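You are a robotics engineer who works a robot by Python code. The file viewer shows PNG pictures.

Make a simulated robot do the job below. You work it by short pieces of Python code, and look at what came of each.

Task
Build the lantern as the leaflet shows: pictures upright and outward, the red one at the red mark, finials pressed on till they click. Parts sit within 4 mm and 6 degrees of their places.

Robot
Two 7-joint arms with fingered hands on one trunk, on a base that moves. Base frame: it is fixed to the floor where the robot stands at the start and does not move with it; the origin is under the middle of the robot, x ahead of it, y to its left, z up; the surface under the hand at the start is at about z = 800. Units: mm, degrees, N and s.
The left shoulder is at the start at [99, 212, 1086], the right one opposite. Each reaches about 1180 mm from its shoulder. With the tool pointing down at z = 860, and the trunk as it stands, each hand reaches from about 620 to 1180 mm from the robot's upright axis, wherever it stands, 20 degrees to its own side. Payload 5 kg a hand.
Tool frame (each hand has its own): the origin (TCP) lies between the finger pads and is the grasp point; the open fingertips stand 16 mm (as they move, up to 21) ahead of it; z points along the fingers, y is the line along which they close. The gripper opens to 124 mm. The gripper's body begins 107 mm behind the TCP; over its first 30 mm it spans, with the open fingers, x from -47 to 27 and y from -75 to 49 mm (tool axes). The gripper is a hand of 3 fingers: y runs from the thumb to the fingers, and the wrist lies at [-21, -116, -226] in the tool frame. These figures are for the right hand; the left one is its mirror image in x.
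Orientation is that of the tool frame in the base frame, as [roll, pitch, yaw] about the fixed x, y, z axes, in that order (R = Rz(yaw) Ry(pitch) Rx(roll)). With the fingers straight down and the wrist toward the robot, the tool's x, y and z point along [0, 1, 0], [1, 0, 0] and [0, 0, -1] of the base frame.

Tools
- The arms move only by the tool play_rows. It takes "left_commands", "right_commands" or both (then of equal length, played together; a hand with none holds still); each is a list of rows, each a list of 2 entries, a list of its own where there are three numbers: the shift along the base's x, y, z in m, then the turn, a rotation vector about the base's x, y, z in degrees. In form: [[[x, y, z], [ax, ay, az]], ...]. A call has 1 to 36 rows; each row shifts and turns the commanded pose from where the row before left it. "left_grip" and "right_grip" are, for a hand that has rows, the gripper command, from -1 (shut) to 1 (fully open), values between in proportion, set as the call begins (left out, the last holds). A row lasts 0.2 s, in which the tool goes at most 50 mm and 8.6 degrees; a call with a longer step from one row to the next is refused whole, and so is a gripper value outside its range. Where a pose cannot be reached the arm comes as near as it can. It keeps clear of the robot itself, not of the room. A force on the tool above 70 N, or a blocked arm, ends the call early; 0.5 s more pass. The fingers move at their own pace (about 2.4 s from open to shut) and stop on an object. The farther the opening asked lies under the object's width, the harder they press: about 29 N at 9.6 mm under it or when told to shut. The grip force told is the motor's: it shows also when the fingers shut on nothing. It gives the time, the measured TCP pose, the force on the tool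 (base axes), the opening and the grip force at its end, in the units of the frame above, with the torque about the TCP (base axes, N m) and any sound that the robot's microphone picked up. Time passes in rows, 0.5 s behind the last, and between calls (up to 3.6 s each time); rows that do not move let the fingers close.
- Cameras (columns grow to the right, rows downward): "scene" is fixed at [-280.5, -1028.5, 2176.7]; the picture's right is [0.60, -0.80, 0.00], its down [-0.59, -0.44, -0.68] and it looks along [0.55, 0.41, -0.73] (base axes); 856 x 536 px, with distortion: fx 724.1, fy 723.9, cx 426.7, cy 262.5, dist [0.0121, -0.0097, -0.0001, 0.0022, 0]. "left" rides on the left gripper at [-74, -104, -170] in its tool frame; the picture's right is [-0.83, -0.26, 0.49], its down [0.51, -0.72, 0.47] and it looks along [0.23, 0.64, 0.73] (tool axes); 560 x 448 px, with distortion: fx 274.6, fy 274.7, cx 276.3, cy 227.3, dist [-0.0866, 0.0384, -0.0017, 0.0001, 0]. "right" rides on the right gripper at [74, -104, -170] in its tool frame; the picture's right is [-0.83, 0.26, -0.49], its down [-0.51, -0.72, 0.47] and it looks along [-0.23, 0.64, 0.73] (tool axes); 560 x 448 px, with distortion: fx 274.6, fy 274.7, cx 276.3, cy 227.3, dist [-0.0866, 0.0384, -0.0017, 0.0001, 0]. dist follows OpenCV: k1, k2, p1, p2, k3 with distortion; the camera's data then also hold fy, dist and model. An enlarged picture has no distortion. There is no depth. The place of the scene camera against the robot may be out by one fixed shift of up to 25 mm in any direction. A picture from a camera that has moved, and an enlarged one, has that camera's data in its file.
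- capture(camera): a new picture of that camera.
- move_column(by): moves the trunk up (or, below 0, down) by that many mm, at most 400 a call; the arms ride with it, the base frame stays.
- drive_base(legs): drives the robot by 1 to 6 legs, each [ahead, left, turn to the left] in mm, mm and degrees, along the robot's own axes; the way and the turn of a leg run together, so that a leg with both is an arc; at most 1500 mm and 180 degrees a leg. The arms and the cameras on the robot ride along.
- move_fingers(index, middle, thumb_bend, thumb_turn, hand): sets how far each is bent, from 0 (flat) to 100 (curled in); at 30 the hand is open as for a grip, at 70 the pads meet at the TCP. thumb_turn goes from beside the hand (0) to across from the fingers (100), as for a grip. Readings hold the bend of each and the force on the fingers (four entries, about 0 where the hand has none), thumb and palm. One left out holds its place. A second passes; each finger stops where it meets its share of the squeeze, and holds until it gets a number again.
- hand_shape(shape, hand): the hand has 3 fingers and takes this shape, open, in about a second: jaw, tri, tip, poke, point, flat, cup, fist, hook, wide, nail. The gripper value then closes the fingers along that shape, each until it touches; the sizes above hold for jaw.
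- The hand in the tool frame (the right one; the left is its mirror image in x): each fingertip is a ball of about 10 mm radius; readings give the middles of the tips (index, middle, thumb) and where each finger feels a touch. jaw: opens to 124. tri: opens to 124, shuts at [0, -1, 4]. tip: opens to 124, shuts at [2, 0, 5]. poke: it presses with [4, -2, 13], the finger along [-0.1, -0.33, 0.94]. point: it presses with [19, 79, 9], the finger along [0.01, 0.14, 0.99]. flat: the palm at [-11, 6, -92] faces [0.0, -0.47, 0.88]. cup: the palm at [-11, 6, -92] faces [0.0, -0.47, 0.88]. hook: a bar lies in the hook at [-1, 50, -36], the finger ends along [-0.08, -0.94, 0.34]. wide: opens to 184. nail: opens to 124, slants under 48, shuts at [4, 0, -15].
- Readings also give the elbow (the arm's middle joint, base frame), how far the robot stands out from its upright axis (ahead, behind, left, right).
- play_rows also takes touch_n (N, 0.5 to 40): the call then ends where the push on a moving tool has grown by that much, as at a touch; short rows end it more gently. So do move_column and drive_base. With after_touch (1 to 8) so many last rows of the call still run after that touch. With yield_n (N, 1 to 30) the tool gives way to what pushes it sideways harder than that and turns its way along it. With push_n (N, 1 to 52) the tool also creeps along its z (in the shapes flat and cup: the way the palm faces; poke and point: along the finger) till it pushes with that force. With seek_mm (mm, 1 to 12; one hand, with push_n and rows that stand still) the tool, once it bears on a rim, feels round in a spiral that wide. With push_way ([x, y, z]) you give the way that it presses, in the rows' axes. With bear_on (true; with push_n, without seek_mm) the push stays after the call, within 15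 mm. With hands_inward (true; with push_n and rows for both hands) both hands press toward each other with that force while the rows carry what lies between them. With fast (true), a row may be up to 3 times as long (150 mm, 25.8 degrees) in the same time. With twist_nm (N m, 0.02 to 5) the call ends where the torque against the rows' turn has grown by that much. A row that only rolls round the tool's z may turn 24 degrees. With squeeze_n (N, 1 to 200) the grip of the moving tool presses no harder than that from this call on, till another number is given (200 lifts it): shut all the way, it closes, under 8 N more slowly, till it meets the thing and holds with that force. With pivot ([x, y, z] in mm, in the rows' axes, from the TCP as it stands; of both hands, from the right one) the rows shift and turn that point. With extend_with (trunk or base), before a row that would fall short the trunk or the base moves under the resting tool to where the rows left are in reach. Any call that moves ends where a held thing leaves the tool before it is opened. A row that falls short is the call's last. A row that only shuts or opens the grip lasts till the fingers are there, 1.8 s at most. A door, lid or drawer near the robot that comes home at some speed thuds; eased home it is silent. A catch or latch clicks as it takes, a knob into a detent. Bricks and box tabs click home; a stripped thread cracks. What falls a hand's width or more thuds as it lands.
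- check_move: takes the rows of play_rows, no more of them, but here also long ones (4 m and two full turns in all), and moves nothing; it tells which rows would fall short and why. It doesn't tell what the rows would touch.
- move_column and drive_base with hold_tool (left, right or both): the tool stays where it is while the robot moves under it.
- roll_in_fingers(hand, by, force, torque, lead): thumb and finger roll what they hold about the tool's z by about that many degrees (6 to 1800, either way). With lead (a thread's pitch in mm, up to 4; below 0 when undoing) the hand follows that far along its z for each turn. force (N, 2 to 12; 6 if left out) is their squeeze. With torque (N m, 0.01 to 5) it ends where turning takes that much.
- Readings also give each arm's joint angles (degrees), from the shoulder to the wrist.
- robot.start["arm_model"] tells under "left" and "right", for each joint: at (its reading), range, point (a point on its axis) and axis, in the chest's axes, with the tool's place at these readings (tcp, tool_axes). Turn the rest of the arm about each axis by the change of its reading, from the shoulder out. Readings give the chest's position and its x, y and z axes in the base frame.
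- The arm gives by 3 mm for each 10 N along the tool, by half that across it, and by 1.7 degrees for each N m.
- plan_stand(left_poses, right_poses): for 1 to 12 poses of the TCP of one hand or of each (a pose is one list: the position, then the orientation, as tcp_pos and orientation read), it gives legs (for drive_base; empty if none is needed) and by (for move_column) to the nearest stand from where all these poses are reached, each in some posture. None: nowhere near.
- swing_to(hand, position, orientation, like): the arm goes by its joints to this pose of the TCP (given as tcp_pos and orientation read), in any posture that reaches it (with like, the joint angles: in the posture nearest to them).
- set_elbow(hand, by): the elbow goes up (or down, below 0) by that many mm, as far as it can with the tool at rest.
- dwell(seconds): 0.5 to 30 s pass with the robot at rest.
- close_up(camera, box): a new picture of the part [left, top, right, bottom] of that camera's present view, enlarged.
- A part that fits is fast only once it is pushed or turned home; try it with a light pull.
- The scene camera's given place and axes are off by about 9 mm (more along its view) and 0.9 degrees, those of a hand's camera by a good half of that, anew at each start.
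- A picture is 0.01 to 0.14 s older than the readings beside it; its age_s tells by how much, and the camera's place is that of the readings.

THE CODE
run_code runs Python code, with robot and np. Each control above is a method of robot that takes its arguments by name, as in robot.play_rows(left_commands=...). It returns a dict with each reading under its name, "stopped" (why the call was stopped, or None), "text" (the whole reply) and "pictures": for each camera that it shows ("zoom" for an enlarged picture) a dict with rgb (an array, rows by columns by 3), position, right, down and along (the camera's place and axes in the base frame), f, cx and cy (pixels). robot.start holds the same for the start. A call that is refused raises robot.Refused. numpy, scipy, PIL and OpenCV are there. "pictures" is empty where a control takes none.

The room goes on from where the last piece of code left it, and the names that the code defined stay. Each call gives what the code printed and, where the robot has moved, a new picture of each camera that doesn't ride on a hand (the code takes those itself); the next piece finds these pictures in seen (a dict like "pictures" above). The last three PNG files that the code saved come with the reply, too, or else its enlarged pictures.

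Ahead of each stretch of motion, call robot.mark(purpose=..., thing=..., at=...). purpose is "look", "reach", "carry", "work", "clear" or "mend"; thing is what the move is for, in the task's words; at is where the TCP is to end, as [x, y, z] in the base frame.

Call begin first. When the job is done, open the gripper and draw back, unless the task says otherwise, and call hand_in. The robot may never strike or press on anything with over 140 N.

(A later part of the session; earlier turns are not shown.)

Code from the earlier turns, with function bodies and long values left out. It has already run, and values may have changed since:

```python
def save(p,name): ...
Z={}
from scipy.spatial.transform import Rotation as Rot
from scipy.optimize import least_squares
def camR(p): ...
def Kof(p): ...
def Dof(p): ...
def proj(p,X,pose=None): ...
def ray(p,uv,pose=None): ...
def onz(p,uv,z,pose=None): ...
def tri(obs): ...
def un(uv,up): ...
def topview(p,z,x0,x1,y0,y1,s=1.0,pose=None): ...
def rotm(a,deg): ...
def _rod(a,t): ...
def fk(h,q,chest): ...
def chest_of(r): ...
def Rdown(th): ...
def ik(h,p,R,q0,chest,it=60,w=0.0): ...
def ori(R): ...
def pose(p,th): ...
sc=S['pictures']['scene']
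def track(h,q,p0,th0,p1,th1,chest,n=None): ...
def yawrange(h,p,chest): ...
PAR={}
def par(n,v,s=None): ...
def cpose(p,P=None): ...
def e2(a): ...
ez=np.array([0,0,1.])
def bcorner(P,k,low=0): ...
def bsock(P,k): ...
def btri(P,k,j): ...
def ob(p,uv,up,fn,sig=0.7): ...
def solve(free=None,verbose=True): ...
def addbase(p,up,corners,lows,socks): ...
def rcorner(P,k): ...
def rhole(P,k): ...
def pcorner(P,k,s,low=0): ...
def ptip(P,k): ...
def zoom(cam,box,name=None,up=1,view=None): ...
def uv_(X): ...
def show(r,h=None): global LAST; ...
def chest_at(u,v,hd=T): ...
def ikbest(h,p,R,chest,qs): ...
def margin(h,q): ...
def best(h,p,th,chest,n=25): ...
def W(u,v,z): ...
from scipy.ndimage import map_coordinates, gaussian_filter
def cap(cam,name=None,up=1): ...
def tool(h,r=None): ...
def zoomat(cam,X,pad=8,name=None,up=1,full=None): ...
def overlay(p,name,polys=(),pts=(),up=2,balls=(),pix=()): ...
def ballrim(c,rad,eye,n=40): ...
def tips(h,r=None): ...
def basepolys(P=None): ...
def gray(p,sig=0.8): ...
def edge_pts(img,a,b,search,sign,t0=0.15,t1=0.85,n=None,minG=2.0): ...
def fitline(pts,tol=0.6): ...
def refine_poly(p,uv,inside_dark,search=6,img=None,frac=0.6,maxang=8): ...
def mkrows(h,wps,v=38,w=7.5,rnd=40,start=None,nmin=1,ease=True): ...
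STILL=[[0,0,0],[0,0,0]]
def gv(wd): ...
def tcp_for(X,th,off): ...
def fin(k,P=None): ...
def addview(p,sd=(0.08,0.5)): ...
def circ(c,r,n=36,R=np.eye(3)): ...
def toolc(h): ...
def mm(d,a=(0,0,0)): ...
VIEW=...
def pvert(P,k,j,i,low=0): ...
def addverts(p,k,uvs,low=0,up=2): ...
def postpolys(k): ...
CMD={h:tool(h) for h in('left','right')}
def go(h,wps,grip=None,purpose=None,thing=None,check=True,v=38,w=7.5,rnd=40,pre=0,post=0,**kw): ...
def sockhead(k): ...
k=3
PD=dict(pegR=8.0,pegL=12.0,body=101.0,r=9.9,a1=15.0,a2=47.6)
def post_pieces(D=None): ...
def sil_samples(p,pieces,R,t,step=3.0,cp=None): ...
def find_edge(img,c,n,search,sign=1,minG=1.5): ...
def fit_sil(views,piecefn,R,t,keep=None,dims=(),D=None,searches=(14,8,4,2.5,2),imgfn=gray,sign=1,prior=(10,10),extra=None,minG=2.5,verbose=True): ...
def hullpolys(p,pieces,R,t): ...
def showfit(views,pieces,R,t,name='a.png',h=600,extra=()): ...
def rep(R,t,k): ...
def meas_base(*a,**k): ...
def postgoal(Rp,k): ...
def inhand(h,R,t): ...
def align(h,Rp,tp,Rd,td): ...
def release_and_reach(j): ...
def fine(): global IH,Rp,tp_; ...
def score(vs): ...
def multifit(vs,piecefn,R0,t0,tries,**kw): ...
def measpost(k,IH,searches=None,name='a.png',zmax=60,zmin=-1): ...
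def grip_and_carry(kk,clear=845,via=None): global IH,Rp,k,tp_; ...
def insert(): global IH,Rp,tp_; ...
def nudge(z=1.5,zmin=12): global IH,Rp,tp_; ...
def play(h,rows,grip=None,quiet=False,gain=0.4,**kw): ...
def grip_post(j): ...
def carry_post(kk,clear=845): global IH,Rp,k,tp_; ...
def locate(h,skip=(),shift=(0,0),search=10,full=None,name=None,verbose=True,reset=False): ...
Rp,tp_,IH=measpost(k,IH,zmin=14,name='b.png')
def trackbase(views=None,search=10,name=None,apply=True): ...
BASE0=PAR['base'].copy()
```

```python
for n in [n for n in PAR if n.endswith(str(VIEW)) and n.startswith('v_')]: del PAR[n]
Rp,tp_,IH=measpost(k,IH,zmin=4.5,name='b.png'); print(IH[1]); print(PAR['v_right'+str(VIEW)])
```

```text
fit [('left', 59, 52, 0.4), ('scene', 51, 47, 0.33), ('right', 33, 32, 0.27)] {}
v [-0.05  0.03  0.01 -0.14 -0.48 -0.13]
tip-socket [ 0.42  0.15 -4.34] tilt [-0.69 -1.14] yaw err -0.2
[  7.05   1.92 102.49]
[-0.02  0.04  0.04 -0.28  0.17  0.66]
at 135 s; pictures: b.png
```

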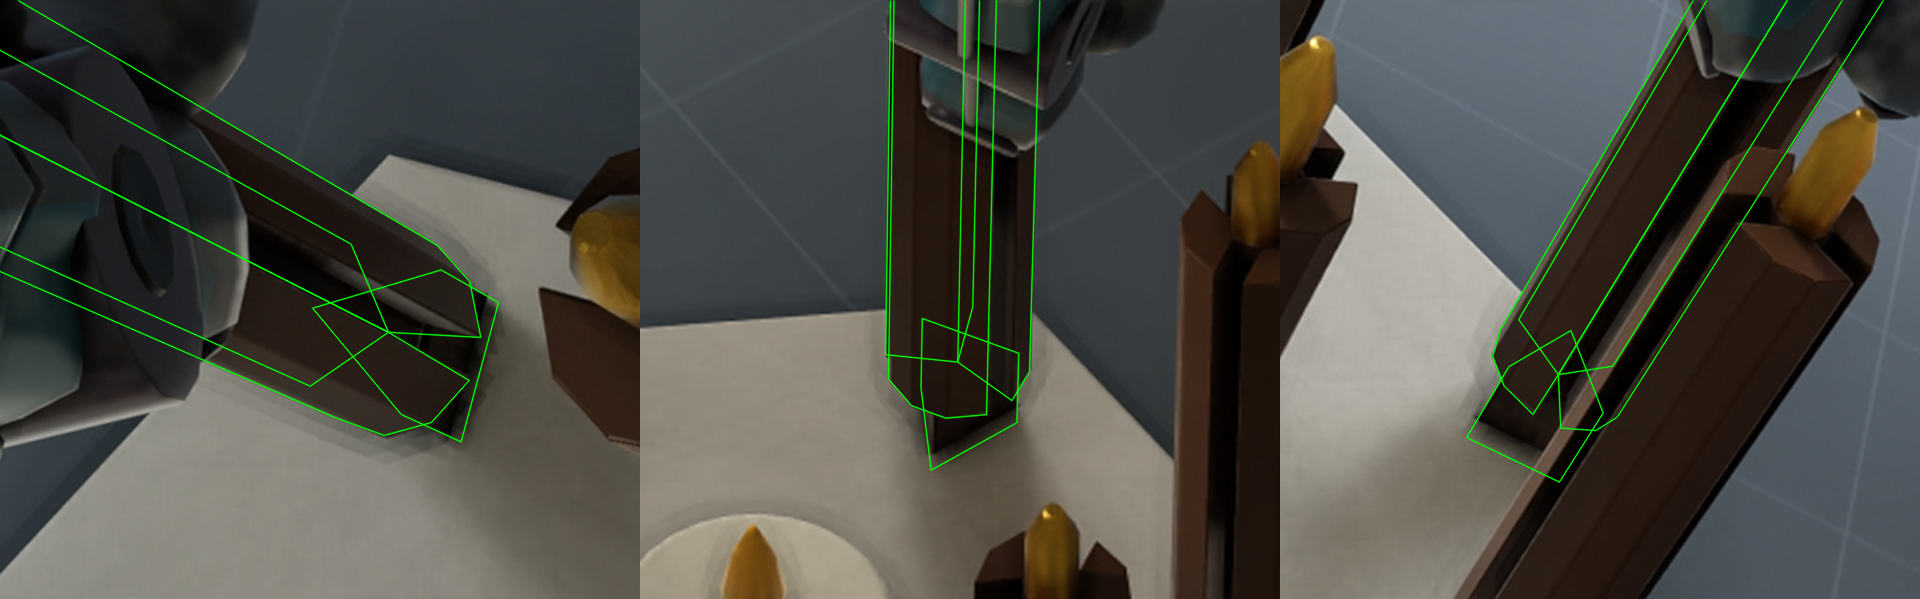

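```python
robot.mark(purpose='work',thing='post',at=(tool('left')[1]+[1,1.6,-11]).tolist())
r=play('left',[mm([0.9,1.4,1.0],[-0.8,0.5,0])]+[mm([0,0,-2.5])]*7,touch_n=12)
trackbase(search=6)
Rp,tp_,IH=measpost(k,IH,zmin=14,name='b.png'); print(IH[1])
```

```text
t 136.4 left [642.7, -367.3, 913.6] [-179.1, -2.0, 111.8] err [ 0.5 -0.9  3.5] [ 0.22  0.13 -0.07] F [-0.4, 0.5, 12.3] w 7.1 g 23.8 elbow [581.3, 35.5, 1232.6]
    q [118.3, 20.1, -101.9, 101.0, 59.4, -100.1, 122.7] tips [[-9.3, -2.3, 1.1], [17.2, 13.2, 3.6], [0.7, -16.1, 3.6]] ff [0.0, 20.8, 0.1, 0.0, 22.7, 0.0] touch [None, [15.3, 7.0, 3.2], [3.5, -8.5, 2.5]]
base moved by [-0.01  0.06  0.49] now [ 573.55 -371.25  -17.56] 212 206 0.2
fit [('left', 37, 31, 0.37), ('scene', 44, 37, 0.27), ('right', 27, 21, 0.54)] {}
v [ 0.08  0.03  0.03 -0.13  0.23  0.47]
tip-socket [  0.55   0.01 -17.96] tilt [-0.5  -0.62] yaw err -0.4
[  6.75   1.58 103.9 ]
at 136 s; pictures: scene, b.png
```

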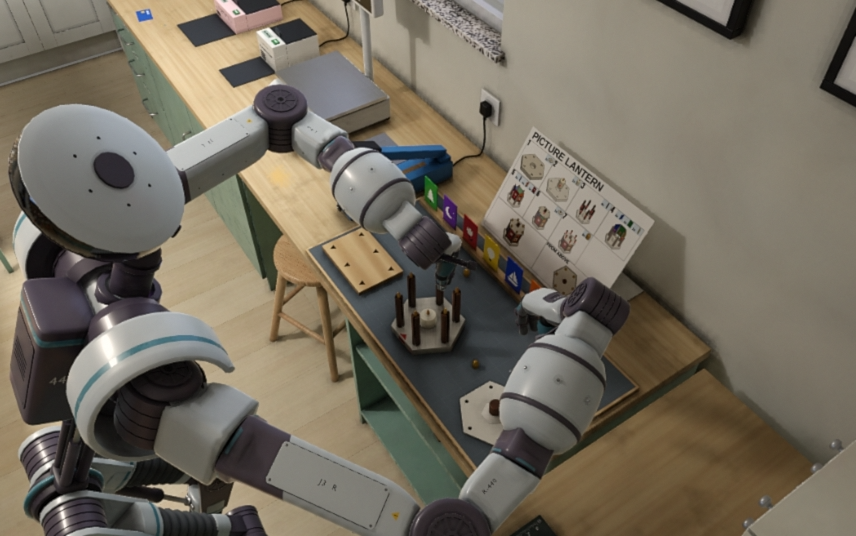

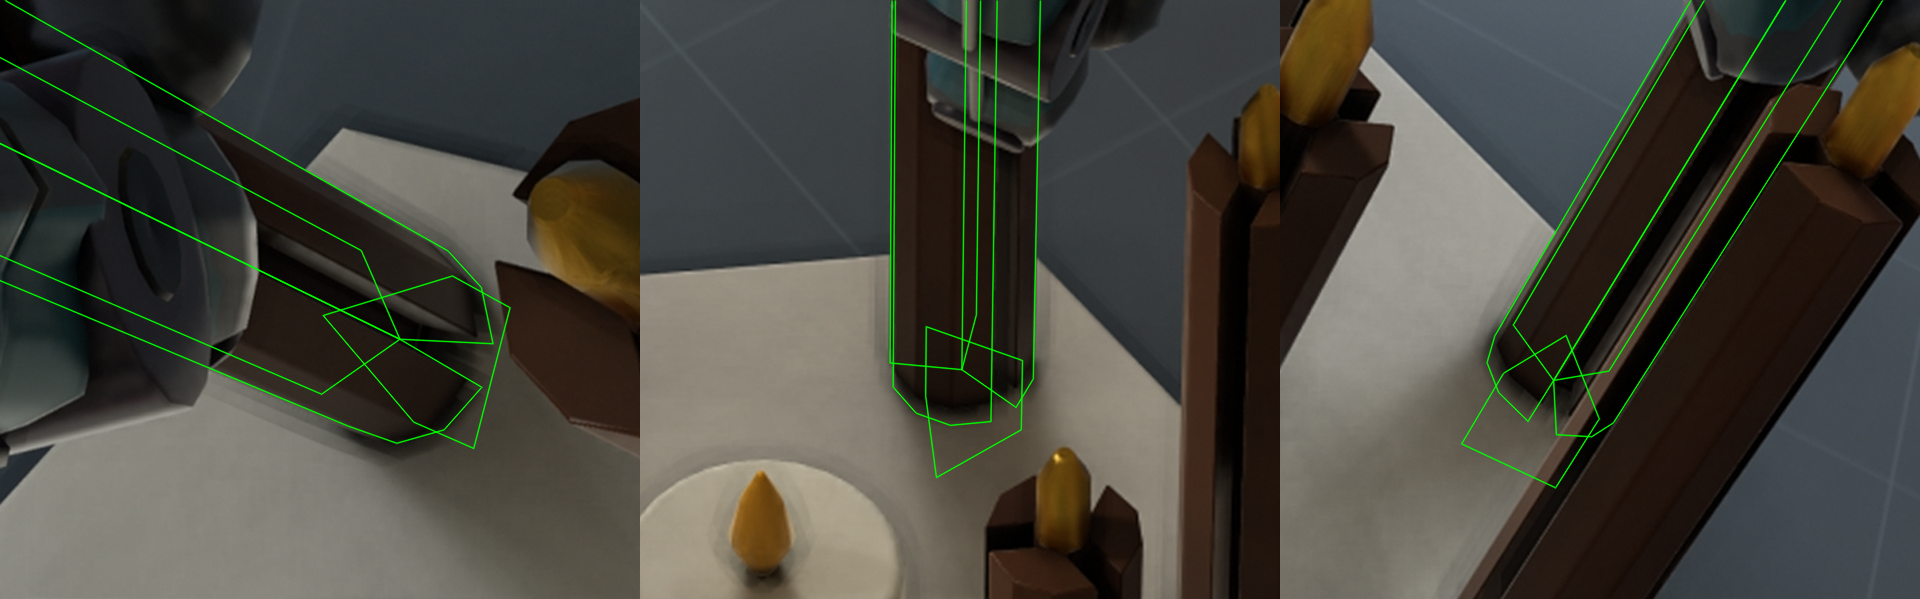

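```python
T0=float(BASE0[3]); T=T0; U=e2(T);V=e2(T+90)
cs=cpose(sc); bl,br=onz(sc,[[482,226],[588,323]],805,cs); print('leaflet foot',uv_(bl),uv_(br))
t_,d_=ray(sc,[656,222],cs); s_=((br-t_)@V)/(d_[0]@V); print('top right',uv_(t_+d_[0]*s_))
def cimg(p):
    if '_c' not in p: p['_c']=gaussian_filter(p['rgb'].astype(float),(0.8,0.8,0))
    return p['_c']
_fe=find_edge
def find_edge(img,c,n,search,sign=1,minG=1.5):
    if img.ndim==2: return _fe(img,c,n,search,sign,minG)
    s=np.arange(-search-2,search+2.01,0.25); xy=c+s[:,None]*n
    if xy.min()<1 or xy[:,0].max()>img.shape[1]-2 or xy[:,1].max()>img.shape[0]-2: return None
    v=np.stack([map_coordinates(img[...,i],xy[:,::-1].T,order=1) for i in range(3)],1)
    g=np.linalg.norm(np.gradient(gaussian_filter(v,(2,0)),0.25,axis=0),axis=1)/1.7
    i=int(np.argmax(g[8:-8]))+8
    if g[i]<minG or i==8 or i==len(s)-9: return None
    lo=max(i-6,0);hi=i+7; w=np.clip(g[lo:hi]-0.5*g[i],0,None)
    return c+n*(w@s[lo:hi])/w.sum(), g[i]
# panel frame: origin middle of the top edge, x = picture's outward normal, z up
QD=dict(w=57.2,th=3.0,h=96.)
def panel_pieces(D=None):
    D=D or QD; return [np.array([[x*D['th']/2,y*D['w']/2,z] for x in(-1,1) for y in(-1,1) for z in(0,-D['h'])])]
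def rackpose(j): r=PAR['rack']; return rotm(ez,r[3]+180), r[:3]+e2(r[3]+90)*(-j*r[4])+e2(r[3])*1.5
RP={}
for j in range(6):
    R0,t0=rackpose(j); vs=[p for p in (Z['span'],Z['span2'],Z['lpan'],Z['rpan'],Z['lpan2']) if (lambda uv:(uv>5).all() and uv[0]<p['rgb'].shape[1]-5 and uv[1]<p['rgb'].shape[0]-5)(proj(p,t0-[0,0,20],cpose(p)))]
    R,t,D=fit_sil(vs,panel_pieces,R0,t0,keep=lambda X,p:X[2]>-75,dims=('w','th'),D=QD,searches=(5,3,2),imgfn=cimg,prior=(0.7,2))
    RP[j]=(R,t); print(j,uv_(t),np.degrees(Rot.from_matrix(R@R0.T).as_rotvec()))
```

```text
leaflet foot [979.9   51.71 805.  ] [ 990.24 -357.68  805.  ]
top right [1137.65 -357.68 1059.53]
fit [('scene', 75, 75, 0.18), ('left', 41, 40, 0.27)] {'w': np.float64(56.44), 'th': np.float64(2.88)}
0 [901.51 181.13 909.06] [ 0.46  1.26 -0.04]
fit [('scene', 76, 76, 0.17), ('left', 69, 69, 0.27), ('right', 65, 52, 0.32)] {'w': np.float64(57.05), 'th': np.float64(2.31)}
1 [901.81  91.36 908.38] [ 0.51  1.28 -0.07]
fit [('scene', 78, 78, 0.15), ('left', 76, 59, 0.45), ('right', 61, 61, 0.12)] {'w': np.float64(56.84), 'th': np.float64(2.36)}
2 [901.91   1.51 908.13] [ 0.47  1.46 -0.  ]
fit [('scene', 76, 76, 0.23), ('scene', 70, 69, 0.21), ('left', 38, 38, 0.35), ('right', 57, 35, 0.26), ('left', 78, 78, 0.36)] {'w': np.float64(57.54), 'th': np.float64(2.6)}
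3 [902.05 -88.09 908.27] [ 0.38  1.45 -0.44]
fit [('scene', 44, 44, 0.11), ('scene', 65, 64, 0.19), ('right', 56, 53, 0.29), ('left', 76, 75, 0.27)] {'w': np.float64(57.28), 'th': np.float64(2.18)}
4 [ 902.09 -178.18  908.25] [ 0.62  1.56 -0.08]
fit [('scene', 59, 56, 0.26), ('right', 54, 54, 0.34), ('left', 79, 79, 0.27)] {'w': np.float64(57.28), 'th': np.float64(2.36)}
5 [ 902.2  -268.02  908.2 ] [ 0.76  1.82 -0.02]
at 136 s; pictures: none, as the robot has not moved
```

```python
QD.update(w=57.1,th=2.4)
QOFF={'left':np.array([4,0.3,0]),'right':np.array([-4,0.3,0])}
def panel_grasp(h,j):
    R,t=RP[j]; th=PAR['rack'][3]; c=t-R[:,2]*10
    return tcp_for([c[0],c[1],t[2]-6],th,QOFF[h]),th
def panel_check(h,j,name='a.png'):
    R,t=RP[j]; Rt,tt=tool(h); print('panel top in tool',Rt.T@(t-tt))
    z=zoomat(h,panel_pieces()[0]@R.T+t,12); overlay(z,name,hullpolys(z,panel_pieces(),R,t))
p0=CMD['left'][1]
robot.mark(purpose='clear',thing='post',at=(p0+[0,0,65]).tolist())
play('left',[STILL],grip=gv(42),quiet=True)
g,th=panel_grasp('left',4)
go('left',[(p0+[0,0,70],None),(g+[0,0,75],th),(g+[0,0,35],None)],purpose='reach',thing='blue picture',rnd=22,v=32)
pl=cap('left','b.png',2)
panel_check('left',4)
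X=[bsock(PAR,k_)+[0,0,z] for k_ in range(6) for z in(0,118)]
zs=zoomat('scene',X,6,'c.png',1.5); trackbase(search=6)
```

```text
t 141.7 left [787.1, -475.6, 933.4] [-179.9, -0.1, 70.5] err [-1.18 -1.78 -3.85] [ 0.13  0.06 -0.03] F [0.5, 0.3, 0.5] w 42.7 g 0.1 elbow [582.6, 5.3, 1231.6]
    q [118.0, 16.8, -99.6, 77.6, 57.0, -65.6, 71.7] tips [[-9.8, 29.7, 5.2], [15.7, 30.7, 5.3], [1.2, -31.8, 3.9]] ff [0.0, 0.0, 0.0, 0.0, 0.0, 0.1] touch None
panel top in tool [ 6.01  1.16 25.16]
base moved by [ 0.01 -0.24  0.15] now [ 573.56 -371.49  -17.41] 212 208 0.21
at 142 s; pictures: scene, b.png, a.png, c.png
```

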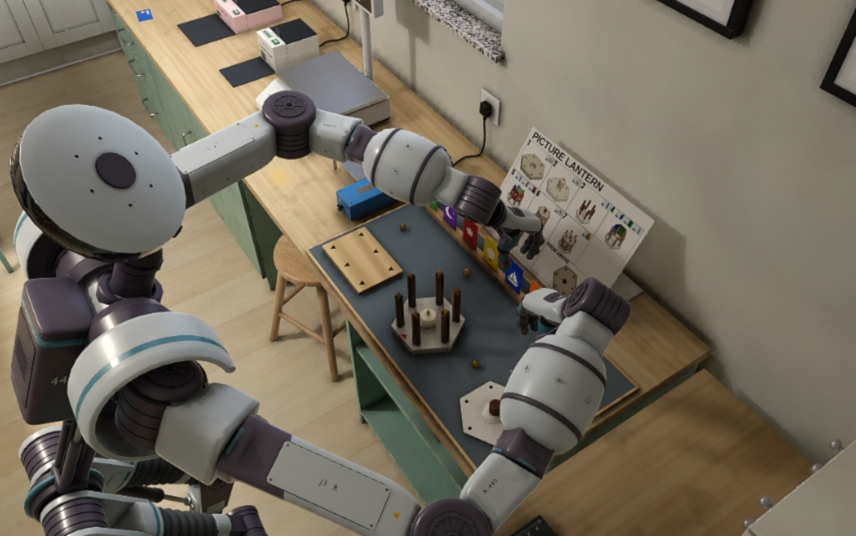

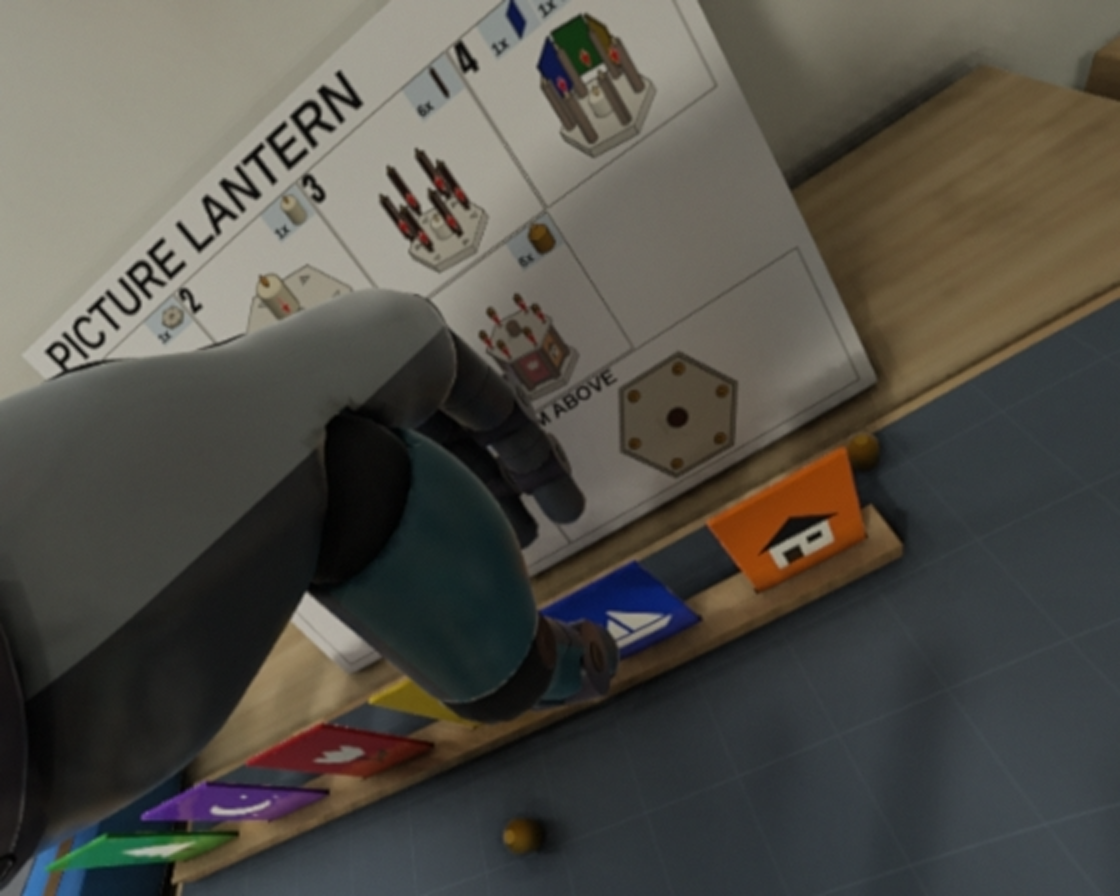

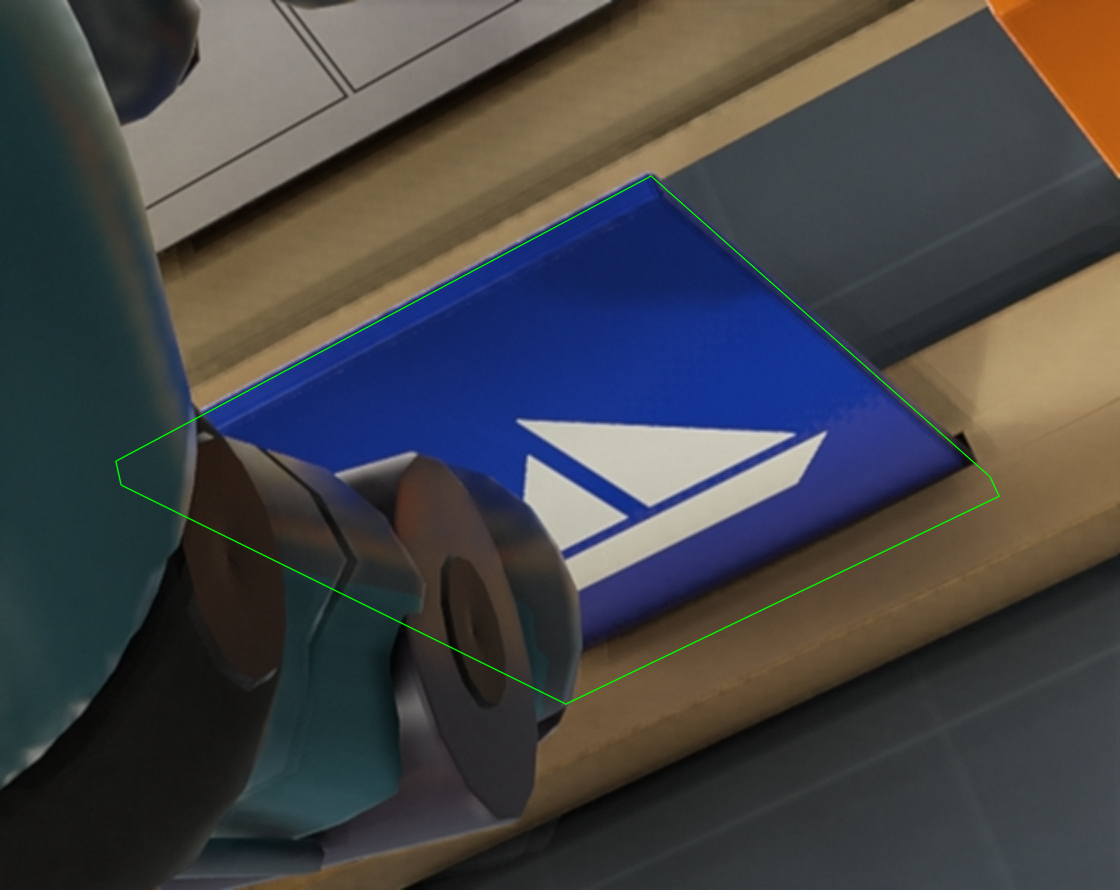

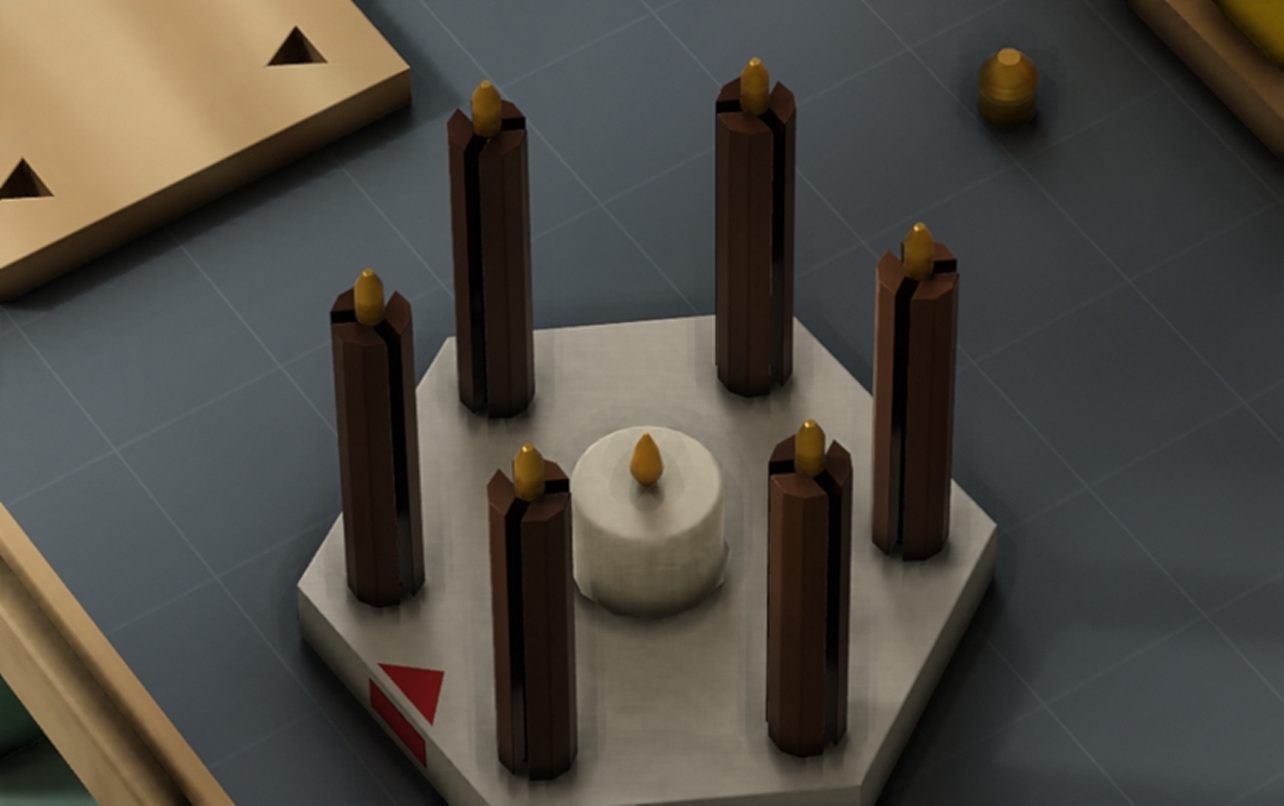

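```python
CMD['left']=tool('left')
PINP=[(3.25,0),(3.4,6),(3.3,9.5),(1.0,15.7)]
def pin_piece(): return np.array([r*e2(a)+ez*z for r,z in PINP for a in range(0,360,30)])
def top_pieces(D=None):   # origin: middle of the post's top face
    P=[pin_piece()]
    for j in range(3):
        o=[PD['r']*e2(120*j+a) for a in(-PD['a2'],-PD['a1'],PD['a1'],PD['a2'])]+[np.zeros(3)]
        P.append(np.array([x+ez*z for x in o for z in(0,-PD['body'])]))
    return P
def post_nom(k): return rotm(ez,PAR['base'][3]+210+60*k), bsock(PAR,k)+ez*PD['body']
def rightstill():
    pr=cap('right')
    if 'v_'+pr['view'] not in PAR: par('v_'+pr['view'],PAR['v_right13'],np.array([.03]*3+[.2]*3))
    locate('right',full=pr,search=3,verbose=False); return pr
PT_={}
def meas_tops(ks,fulls,name='a.png'):
    ims=[]
    for k_ in ks:
        R0,t0=post_nom(k_); X=[t0-ez*100,t0+ez*18]
        vs=[zoomat(f['cam'],X,8,full=f) for f in fulls]
        foot=bsock(PAR,k_)
        R,t,_=fit_sil(vs,top_pieces,R0,t0,searches=(6,4,2.5,2),imgfn=cimg,prior=(1.5,2),extra=lambda R,t:(t-R[:,2]*PD['body']-foot)/np.array([0.15,0.15,0.3]),verbose=False)
        PT_[k_]=(R,t); print(k_,'top off',t-t0,'yaw',round(np.degrees(Rot.from_matrix(R@R0.T).as_rotvec())[2],1),[len(p['_e']) for p in vs if '_e' in p])
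        ims.append(np.vstack([(lambda im:im[:,(im.shape[1]-300)//2:(im.shape[1]+300)//2])(overlay(p,None,hullpolys(p,top_pieces(),R,t),up=450/p['rgb'].shape[0]))[:449] for p in vs]))
    save(np.hstack(ims),name)
pr=rightstill(); meas_tops(range(6),[sc,pr])
g,th=panel_grasp('left',4)
go('left',[(g,th)],grip=gv(30),purpose='reach',thing='blue picture',v=20)
panel_check('left',4,'b.png')
```

```text
0 top off [ 0.23 -0.23  0.56] yaw 0.3 [114, 90]
1 top off [-0.23 -0.4   0.88] yaw -1.2 [107, 71]
2 top off [-0.1  -0.58  0.86] yaw -0.6 [142, 67]
3 top off [0.15 0.23 0.27] yaw -0.1 [102, 79]
4 top off [0.21 0.07 0.32] yaw -0.0 [111, 105]
5 top off [0.2  0.19 0.43] yaw 0.5 [101, 108]
t 143.1 left [789.2, -472.0, 902.4] [-179.9, -0.1, 70.5] err [0.92 1.82 0.15] [ 0.13  0.06 -0.03] F [-0.2, -1.2, -0.9] w 30.2 g 0.1 elbow [579.4, 3.7, 1212.8]
    q [115.6, 16.7, -100.6, 76.9, 55.0, -63.7, 72.7] tips [[-7.6, 24.3, 4.7], [16.5, 25.7, 4.7], [0.1, -25.7, 2.4]] ff [0.0, 0.0, 0.1, 0.0, 0.1, 0.0] touch None
panel top in tool [ 1.97  0.32 -5.84]
at 143 s; pictures: scene, a.png, b.png
```

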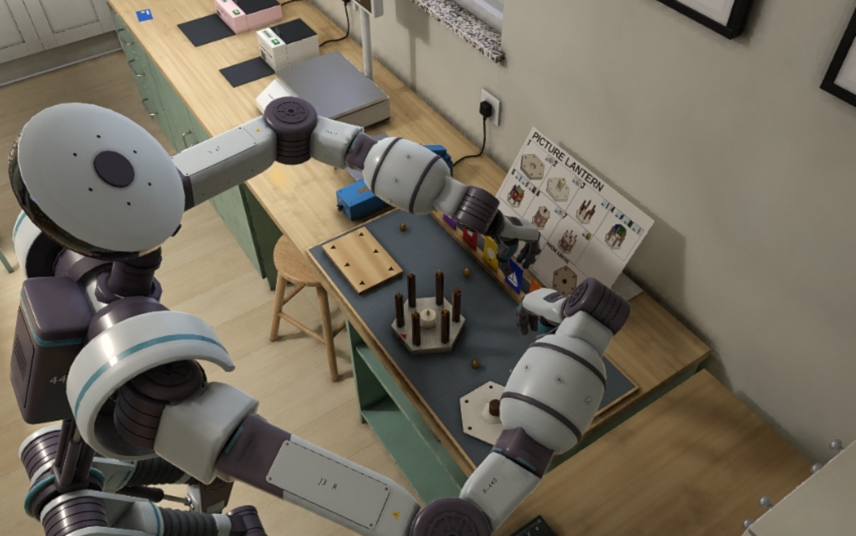

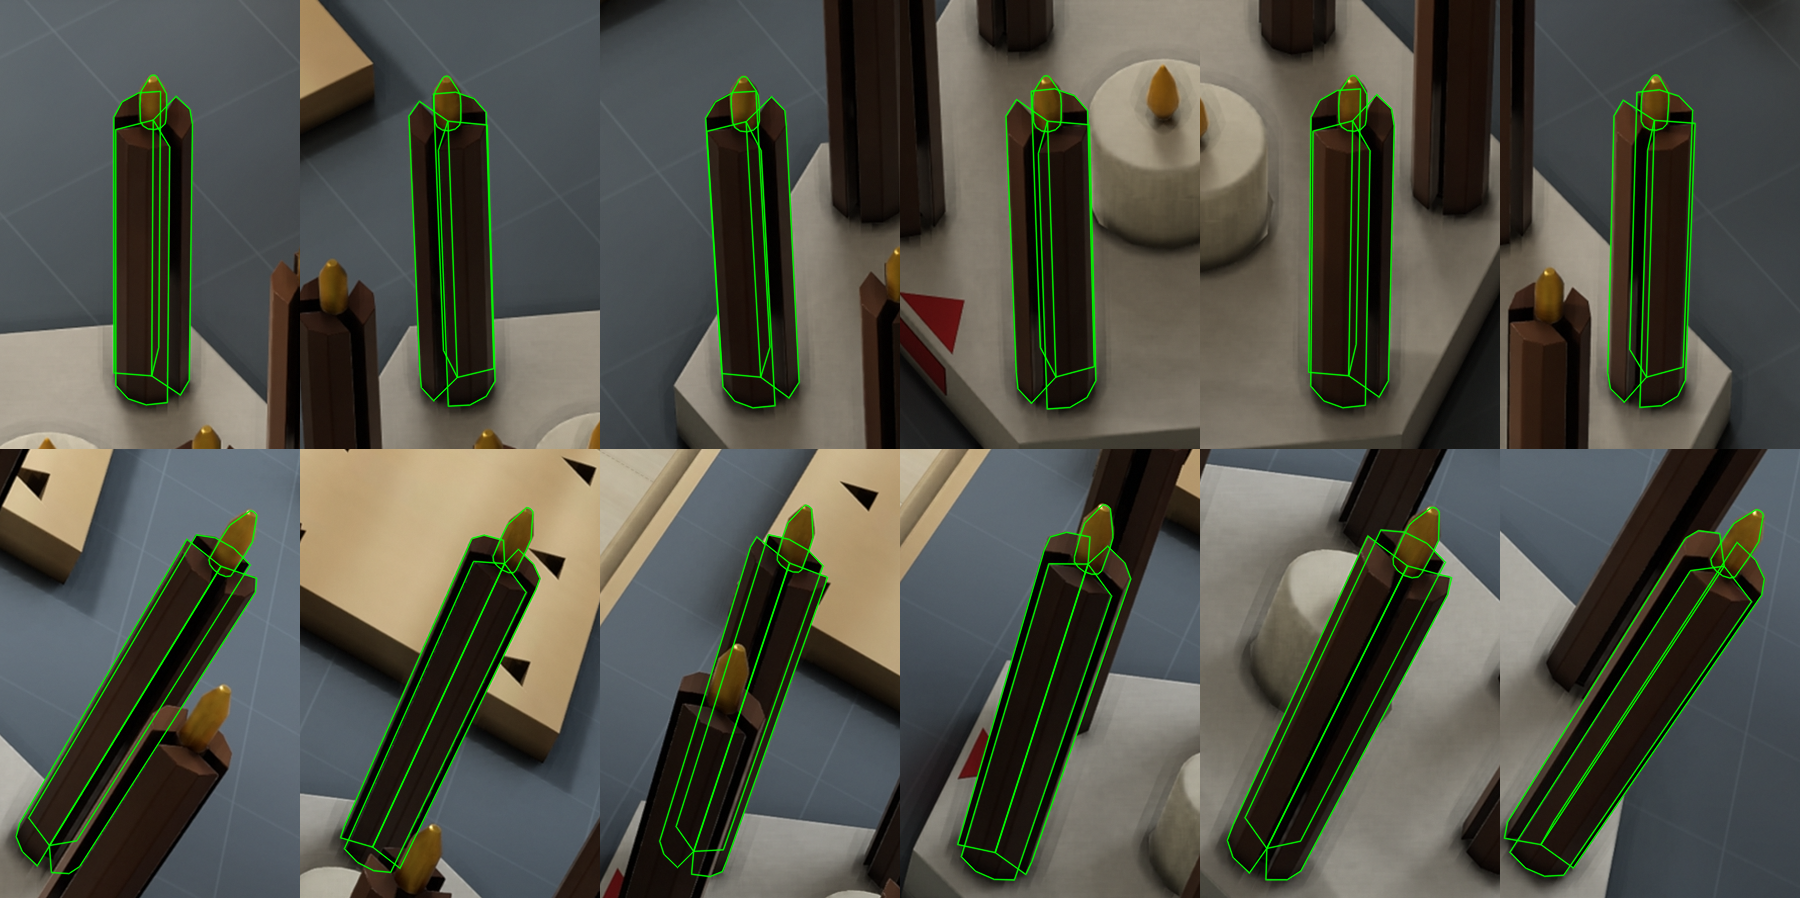

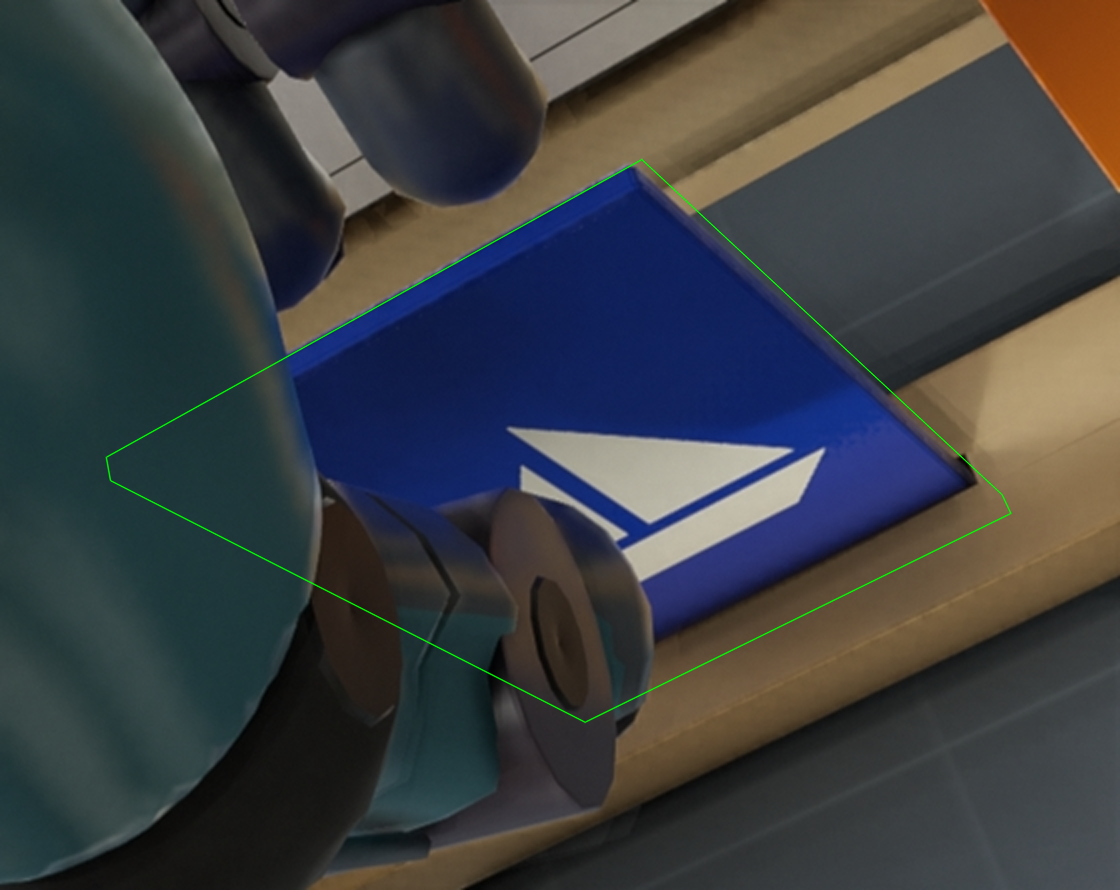

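```python
PD['body']=101.0
robot.mark(purpose='reach',thing='blue picture',at=CMD['left'][1].tolist())
r=play('left',[STILL]*6,grip=-1,squeeze_n=18)
panel_check('left',4,'b.png')
```

```text
t 145.5 left [789.3, -472.1, 902.5] [-179.9, -0.1, 70.6] err [0.65 0.99 0.19] [0.08 0.04 0.08] F [0.13, -0.05, 0.01] w 0.0 g 18.2 elbow [579.4, 3.7, 1212.8]
    q [115.6, 16.7, -100.7, 76.9, 54.9, -63.8, 72.8] tips [[-9.6, 5.2, 5.3], [15.7, 6.4, 4.1], [-1.1, -11.6, 3.3]] ff [12.4, 4.7, 0.0, 0.0, 16.7, 0.1] touch [[-9.4, -0.8, 5.5], [16.3, -0.5, 3.9], [-0.6, -3.7, 2.9]]
panel top in tool [ 2.03  0.2  -5.74]
at 146 s; pictures: scene, b.png
```

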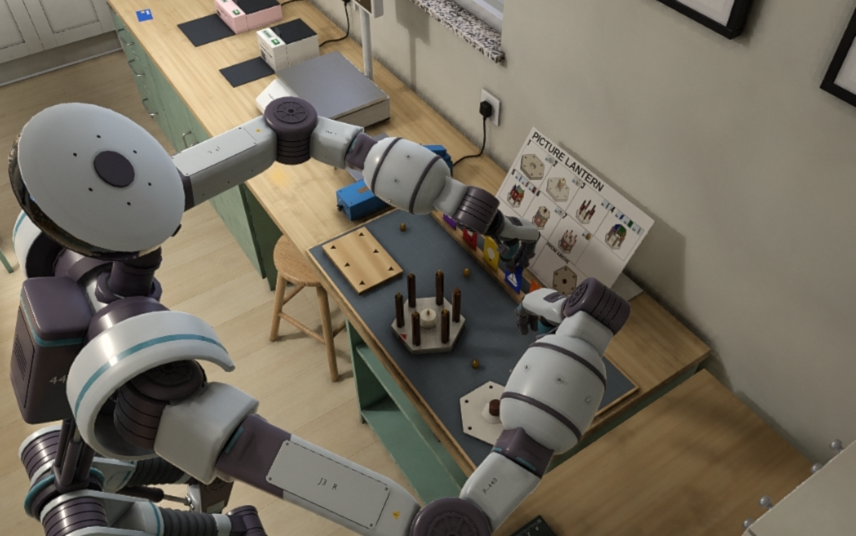

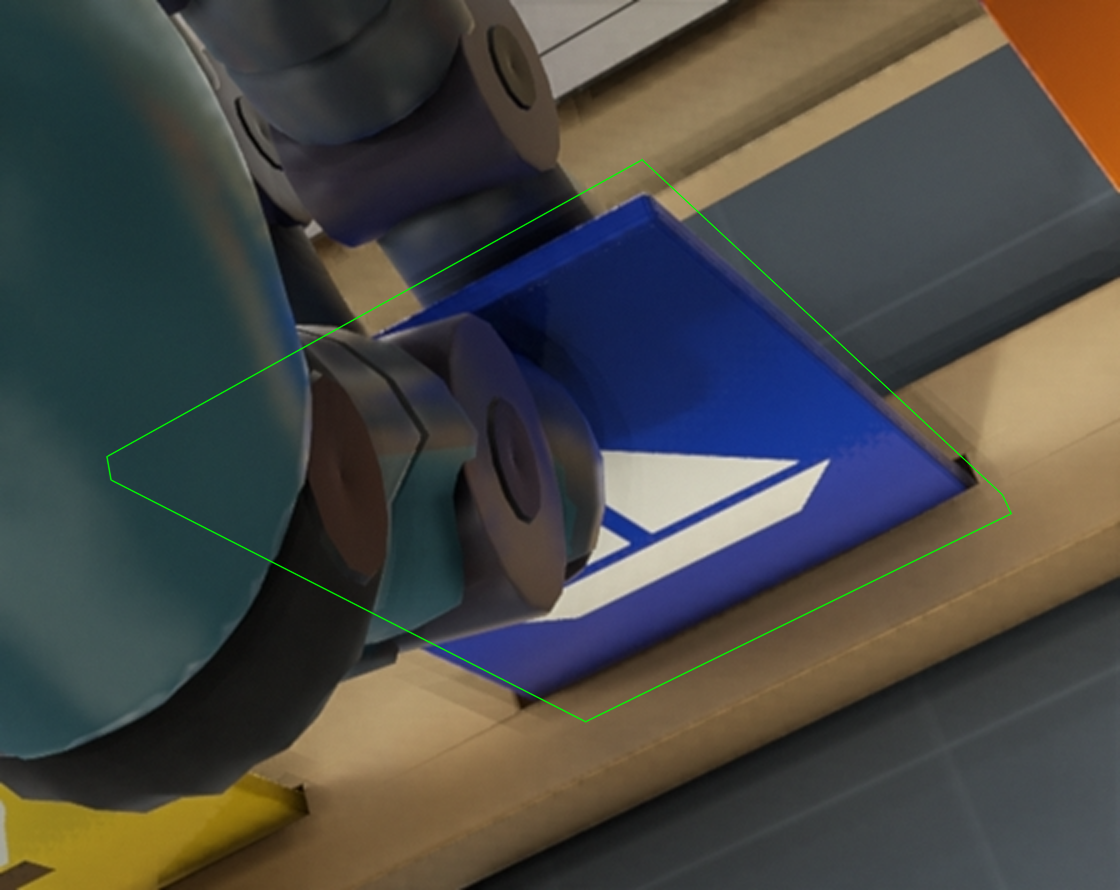

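```python
def slot(s):
    a,b=post_nom(s%6)[1],post_nom((s+1)%6)[1]
    return rotm(ez,PAR['base'][3]+60+60*s),(a+b)/2     # picture's frame when upright in the gap, middle of the gap at the posts' top
def panel_rep(R,t,s):
    Rs,ts=slot(s); bot=t-R[:,2]*QD['h']; e=Rs.T@(bot-ts); a=np.degrees(Rot.from_matrix(Rs.T@R).as_rotvec())
    print('bottom (out, along, up)',e,'rot (about out, along, up)',a); return e,a
def measpanel(h,s,IH,name='a.png',dims=(),wide=True,other=True,zr=(-200,1)):
    global QD
    o='right' if h=='left' else 'left'
    pl=cap(h); locate(h,full=pl,search=8,verbose=False)
    Rc,tc=toolc(h); R0=Rc@IH[0]; t0=Rc@IH[1]+tc
    X=np.vstack([panel_pieces()[0]@R0.T+t0,[post_nom(s%6)[1],post_nom((s+1)%6)[1]]])
    vs=[zoomat(h,X,12,full=pl),zoomat('scene',X,4)]
    if other:
        if o=='right' and RSTILL: pr=rightstill()
        else: pr=cap(o); locate(o,full=pr,search=8,verbose=False)
        vs.append(zoomat(o,X,6,full=pr))
    A=(24,18,12,8,4,2.5); Bq=(10,6,3)
    tries=[((0,0,0),Bq),((0,0,0),A)]+([(R0[:,0]*3,A),(-R0[:,0]*3,A)] if wide else [])
    R,t,D=multifit(vs,panel_pieces,R0,t0,tries,keep=lambda X,p:zr[0]<X[2]<zr[1],prior=(3,4),imgfn=lambda p:pimg(p,COL),D=QD,dims=dims,minG=3)
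    if dims: QD=D
    print('v',PAR['v_'+pl['view']]); panel_rep(R,t,s)
    showfit(vs,panel_pieces(),R,t,name,extra=[circ(post_nom(k_%6)[1],10) for k_ in(s,s+1)])
    global VS; VS=vs
    return R,t,inhand(h,R,t)
def pimg(p,col): return cimg(p)
RSTILL=True; COL='blue'
def carry_panel(h,s,turn,thing,up=22,IHq=None):
    global Rq,tq,IH
    R0,p0=CMD[h]; Rs,ts=slot(s)
    if IHq is None: IHq=(Rdown(0).T@rotm(ez,180),np.array([QOFF[h][0]*0.75,-1.5,-6]))
    Rg=Rs@IHq[0].T; g=ts+ez*(QD['h']+up)-Rg@IHq[1]
    zc=max(g[2],ts[2]+QD['h']-6+32)
    mid=p0+(g-p0)*0.45; mid[2]=zc
    wps=[(p0+[0,0,45],None),(mid,T+turn*0.5),(np.r_[g[:2],zc],Rg),(g,None)]
    go(h,wps,purpose='carry',thing=thing,v=34,w=7.8,rnd=25)
    return IHq
IHq=carry_panel('left',0,-120,'blue picture')
Rq,tq,IH=measpanel('left',0,IHq,dims=('h',)); print(IH[1])
```

```text
t 149.8 left [611.6, -329.3, 1041.7] [-179.9, 0.0, -47.6] err [-0.86  2.36  0.16] [ 0.07 -0.07 -0.19] F [-0.4, 0.4, -0.2] w 0.0 g 18.4 elbow [575.6, 151.4, 1210.4]
    q [113.6, 34.1, -80.2, 91.3, 119.0, -79.2, -61.7] tips [[-9.6, 5.2, 5.3], [16.1, 6.9, 4.5], [-1.1, -11.6, 3.3]] ff [12.0, 5.8, 0.1, 0.1, 17.8, 0.0] touch [[-9.6, -2.3, 4.6], [16.2, -0.6, 4.6], [-0.6, -4.1, 2.4]]
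fit [('left', 60, 59, 0.32), ('scene', 58, 41, 0.24), ('right', 72, 36, 0.64)] {'h': np.float64(95.83)}
v [ 0.04  0.13 -0.03 -0.68  0.45  0.4 ]
bottom (out, along, up) [ 6.02  2.65 22.73] rot (about out, along, up) [ 0.03 -1.71 -2.03]
[ 3.84 -4.16 -6.  ]
at 150 s; pictures: scene, a.png
```

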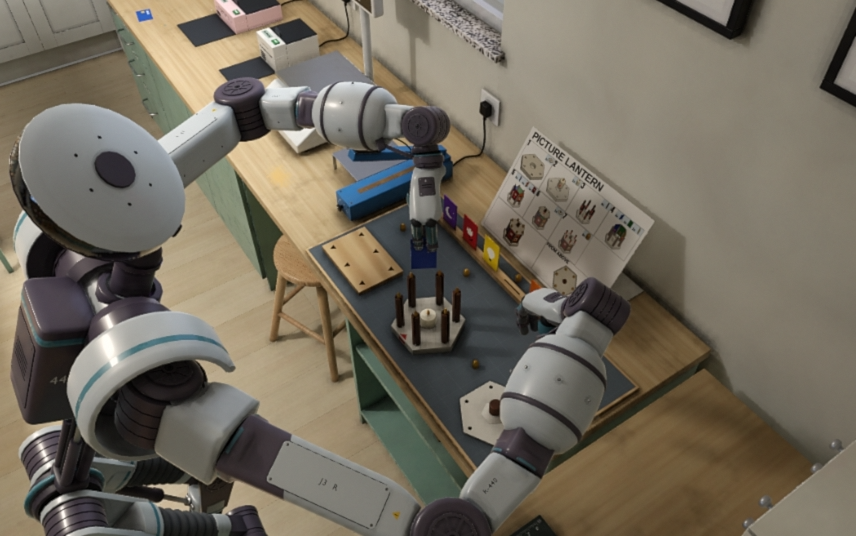

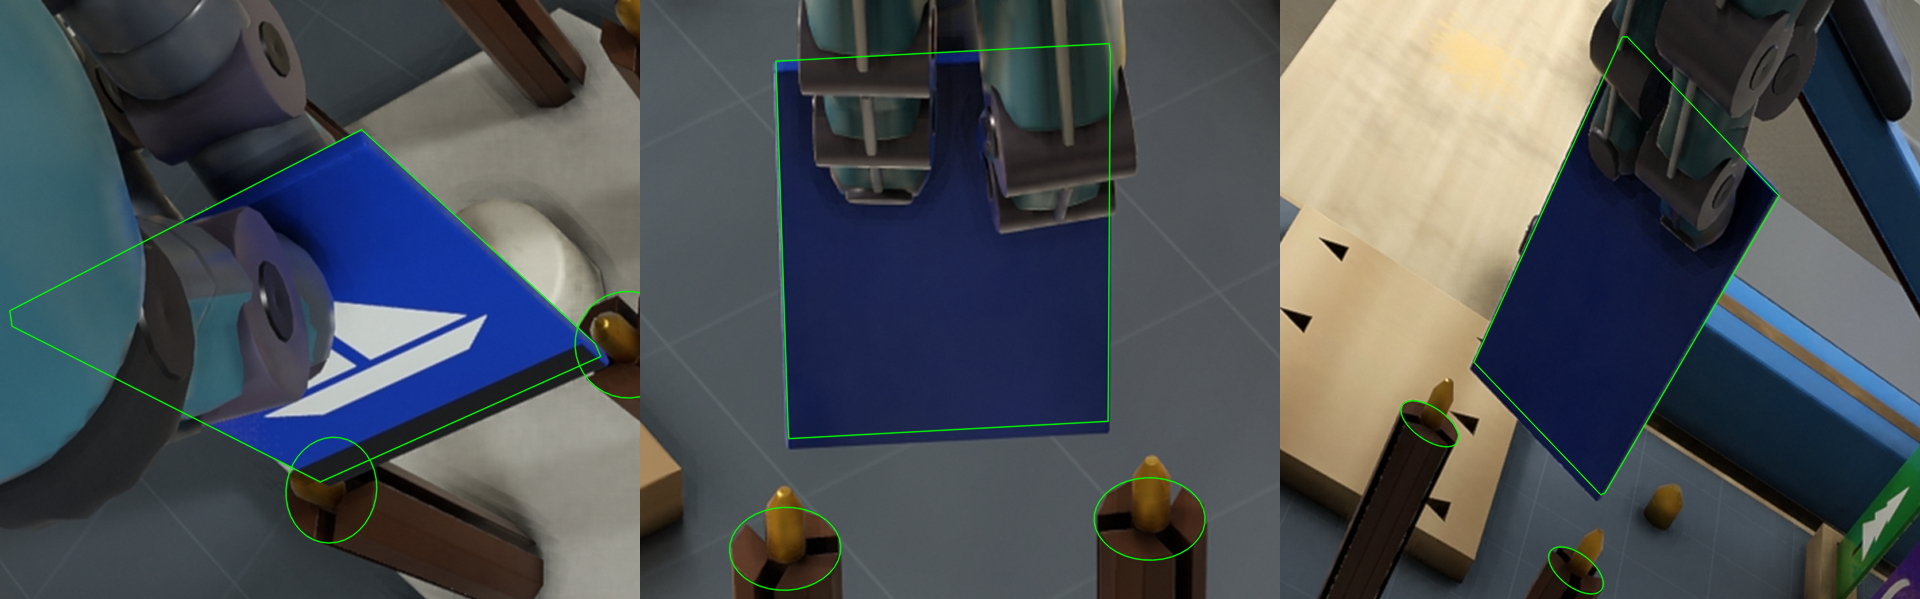

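```python
QD['h']=99.
Rq,tq,D=fit_sil(VS,panel_pieces,Rq,tq,prior=(3,4),imgfn=cimg,D=QD,dims=('h','w','th'),searches=(8,5,3,2),minG=2)
panel_rep(Rq,tq,0); showfit(VS,panel_pieces(D),Rq,tq); print(inhand('left',Rq,tq)[1])
```

```text
fit [('left', 92, 79, 0.42), ('scene', 91, 89, 0.25), ('right', 101, 64, 0.52)] {'h': np.float64(98.27), 'w': np.float64(57.25), 'th': np.float64(3.1)}
bottom (out, along, up) [ 6.3   2.58 19.19] rot (about out, along, up) [ 0.04 -1.84 -2.52]
[ 3.9  -4.11 -5.62]
at 150 s; pictures: a.png
```

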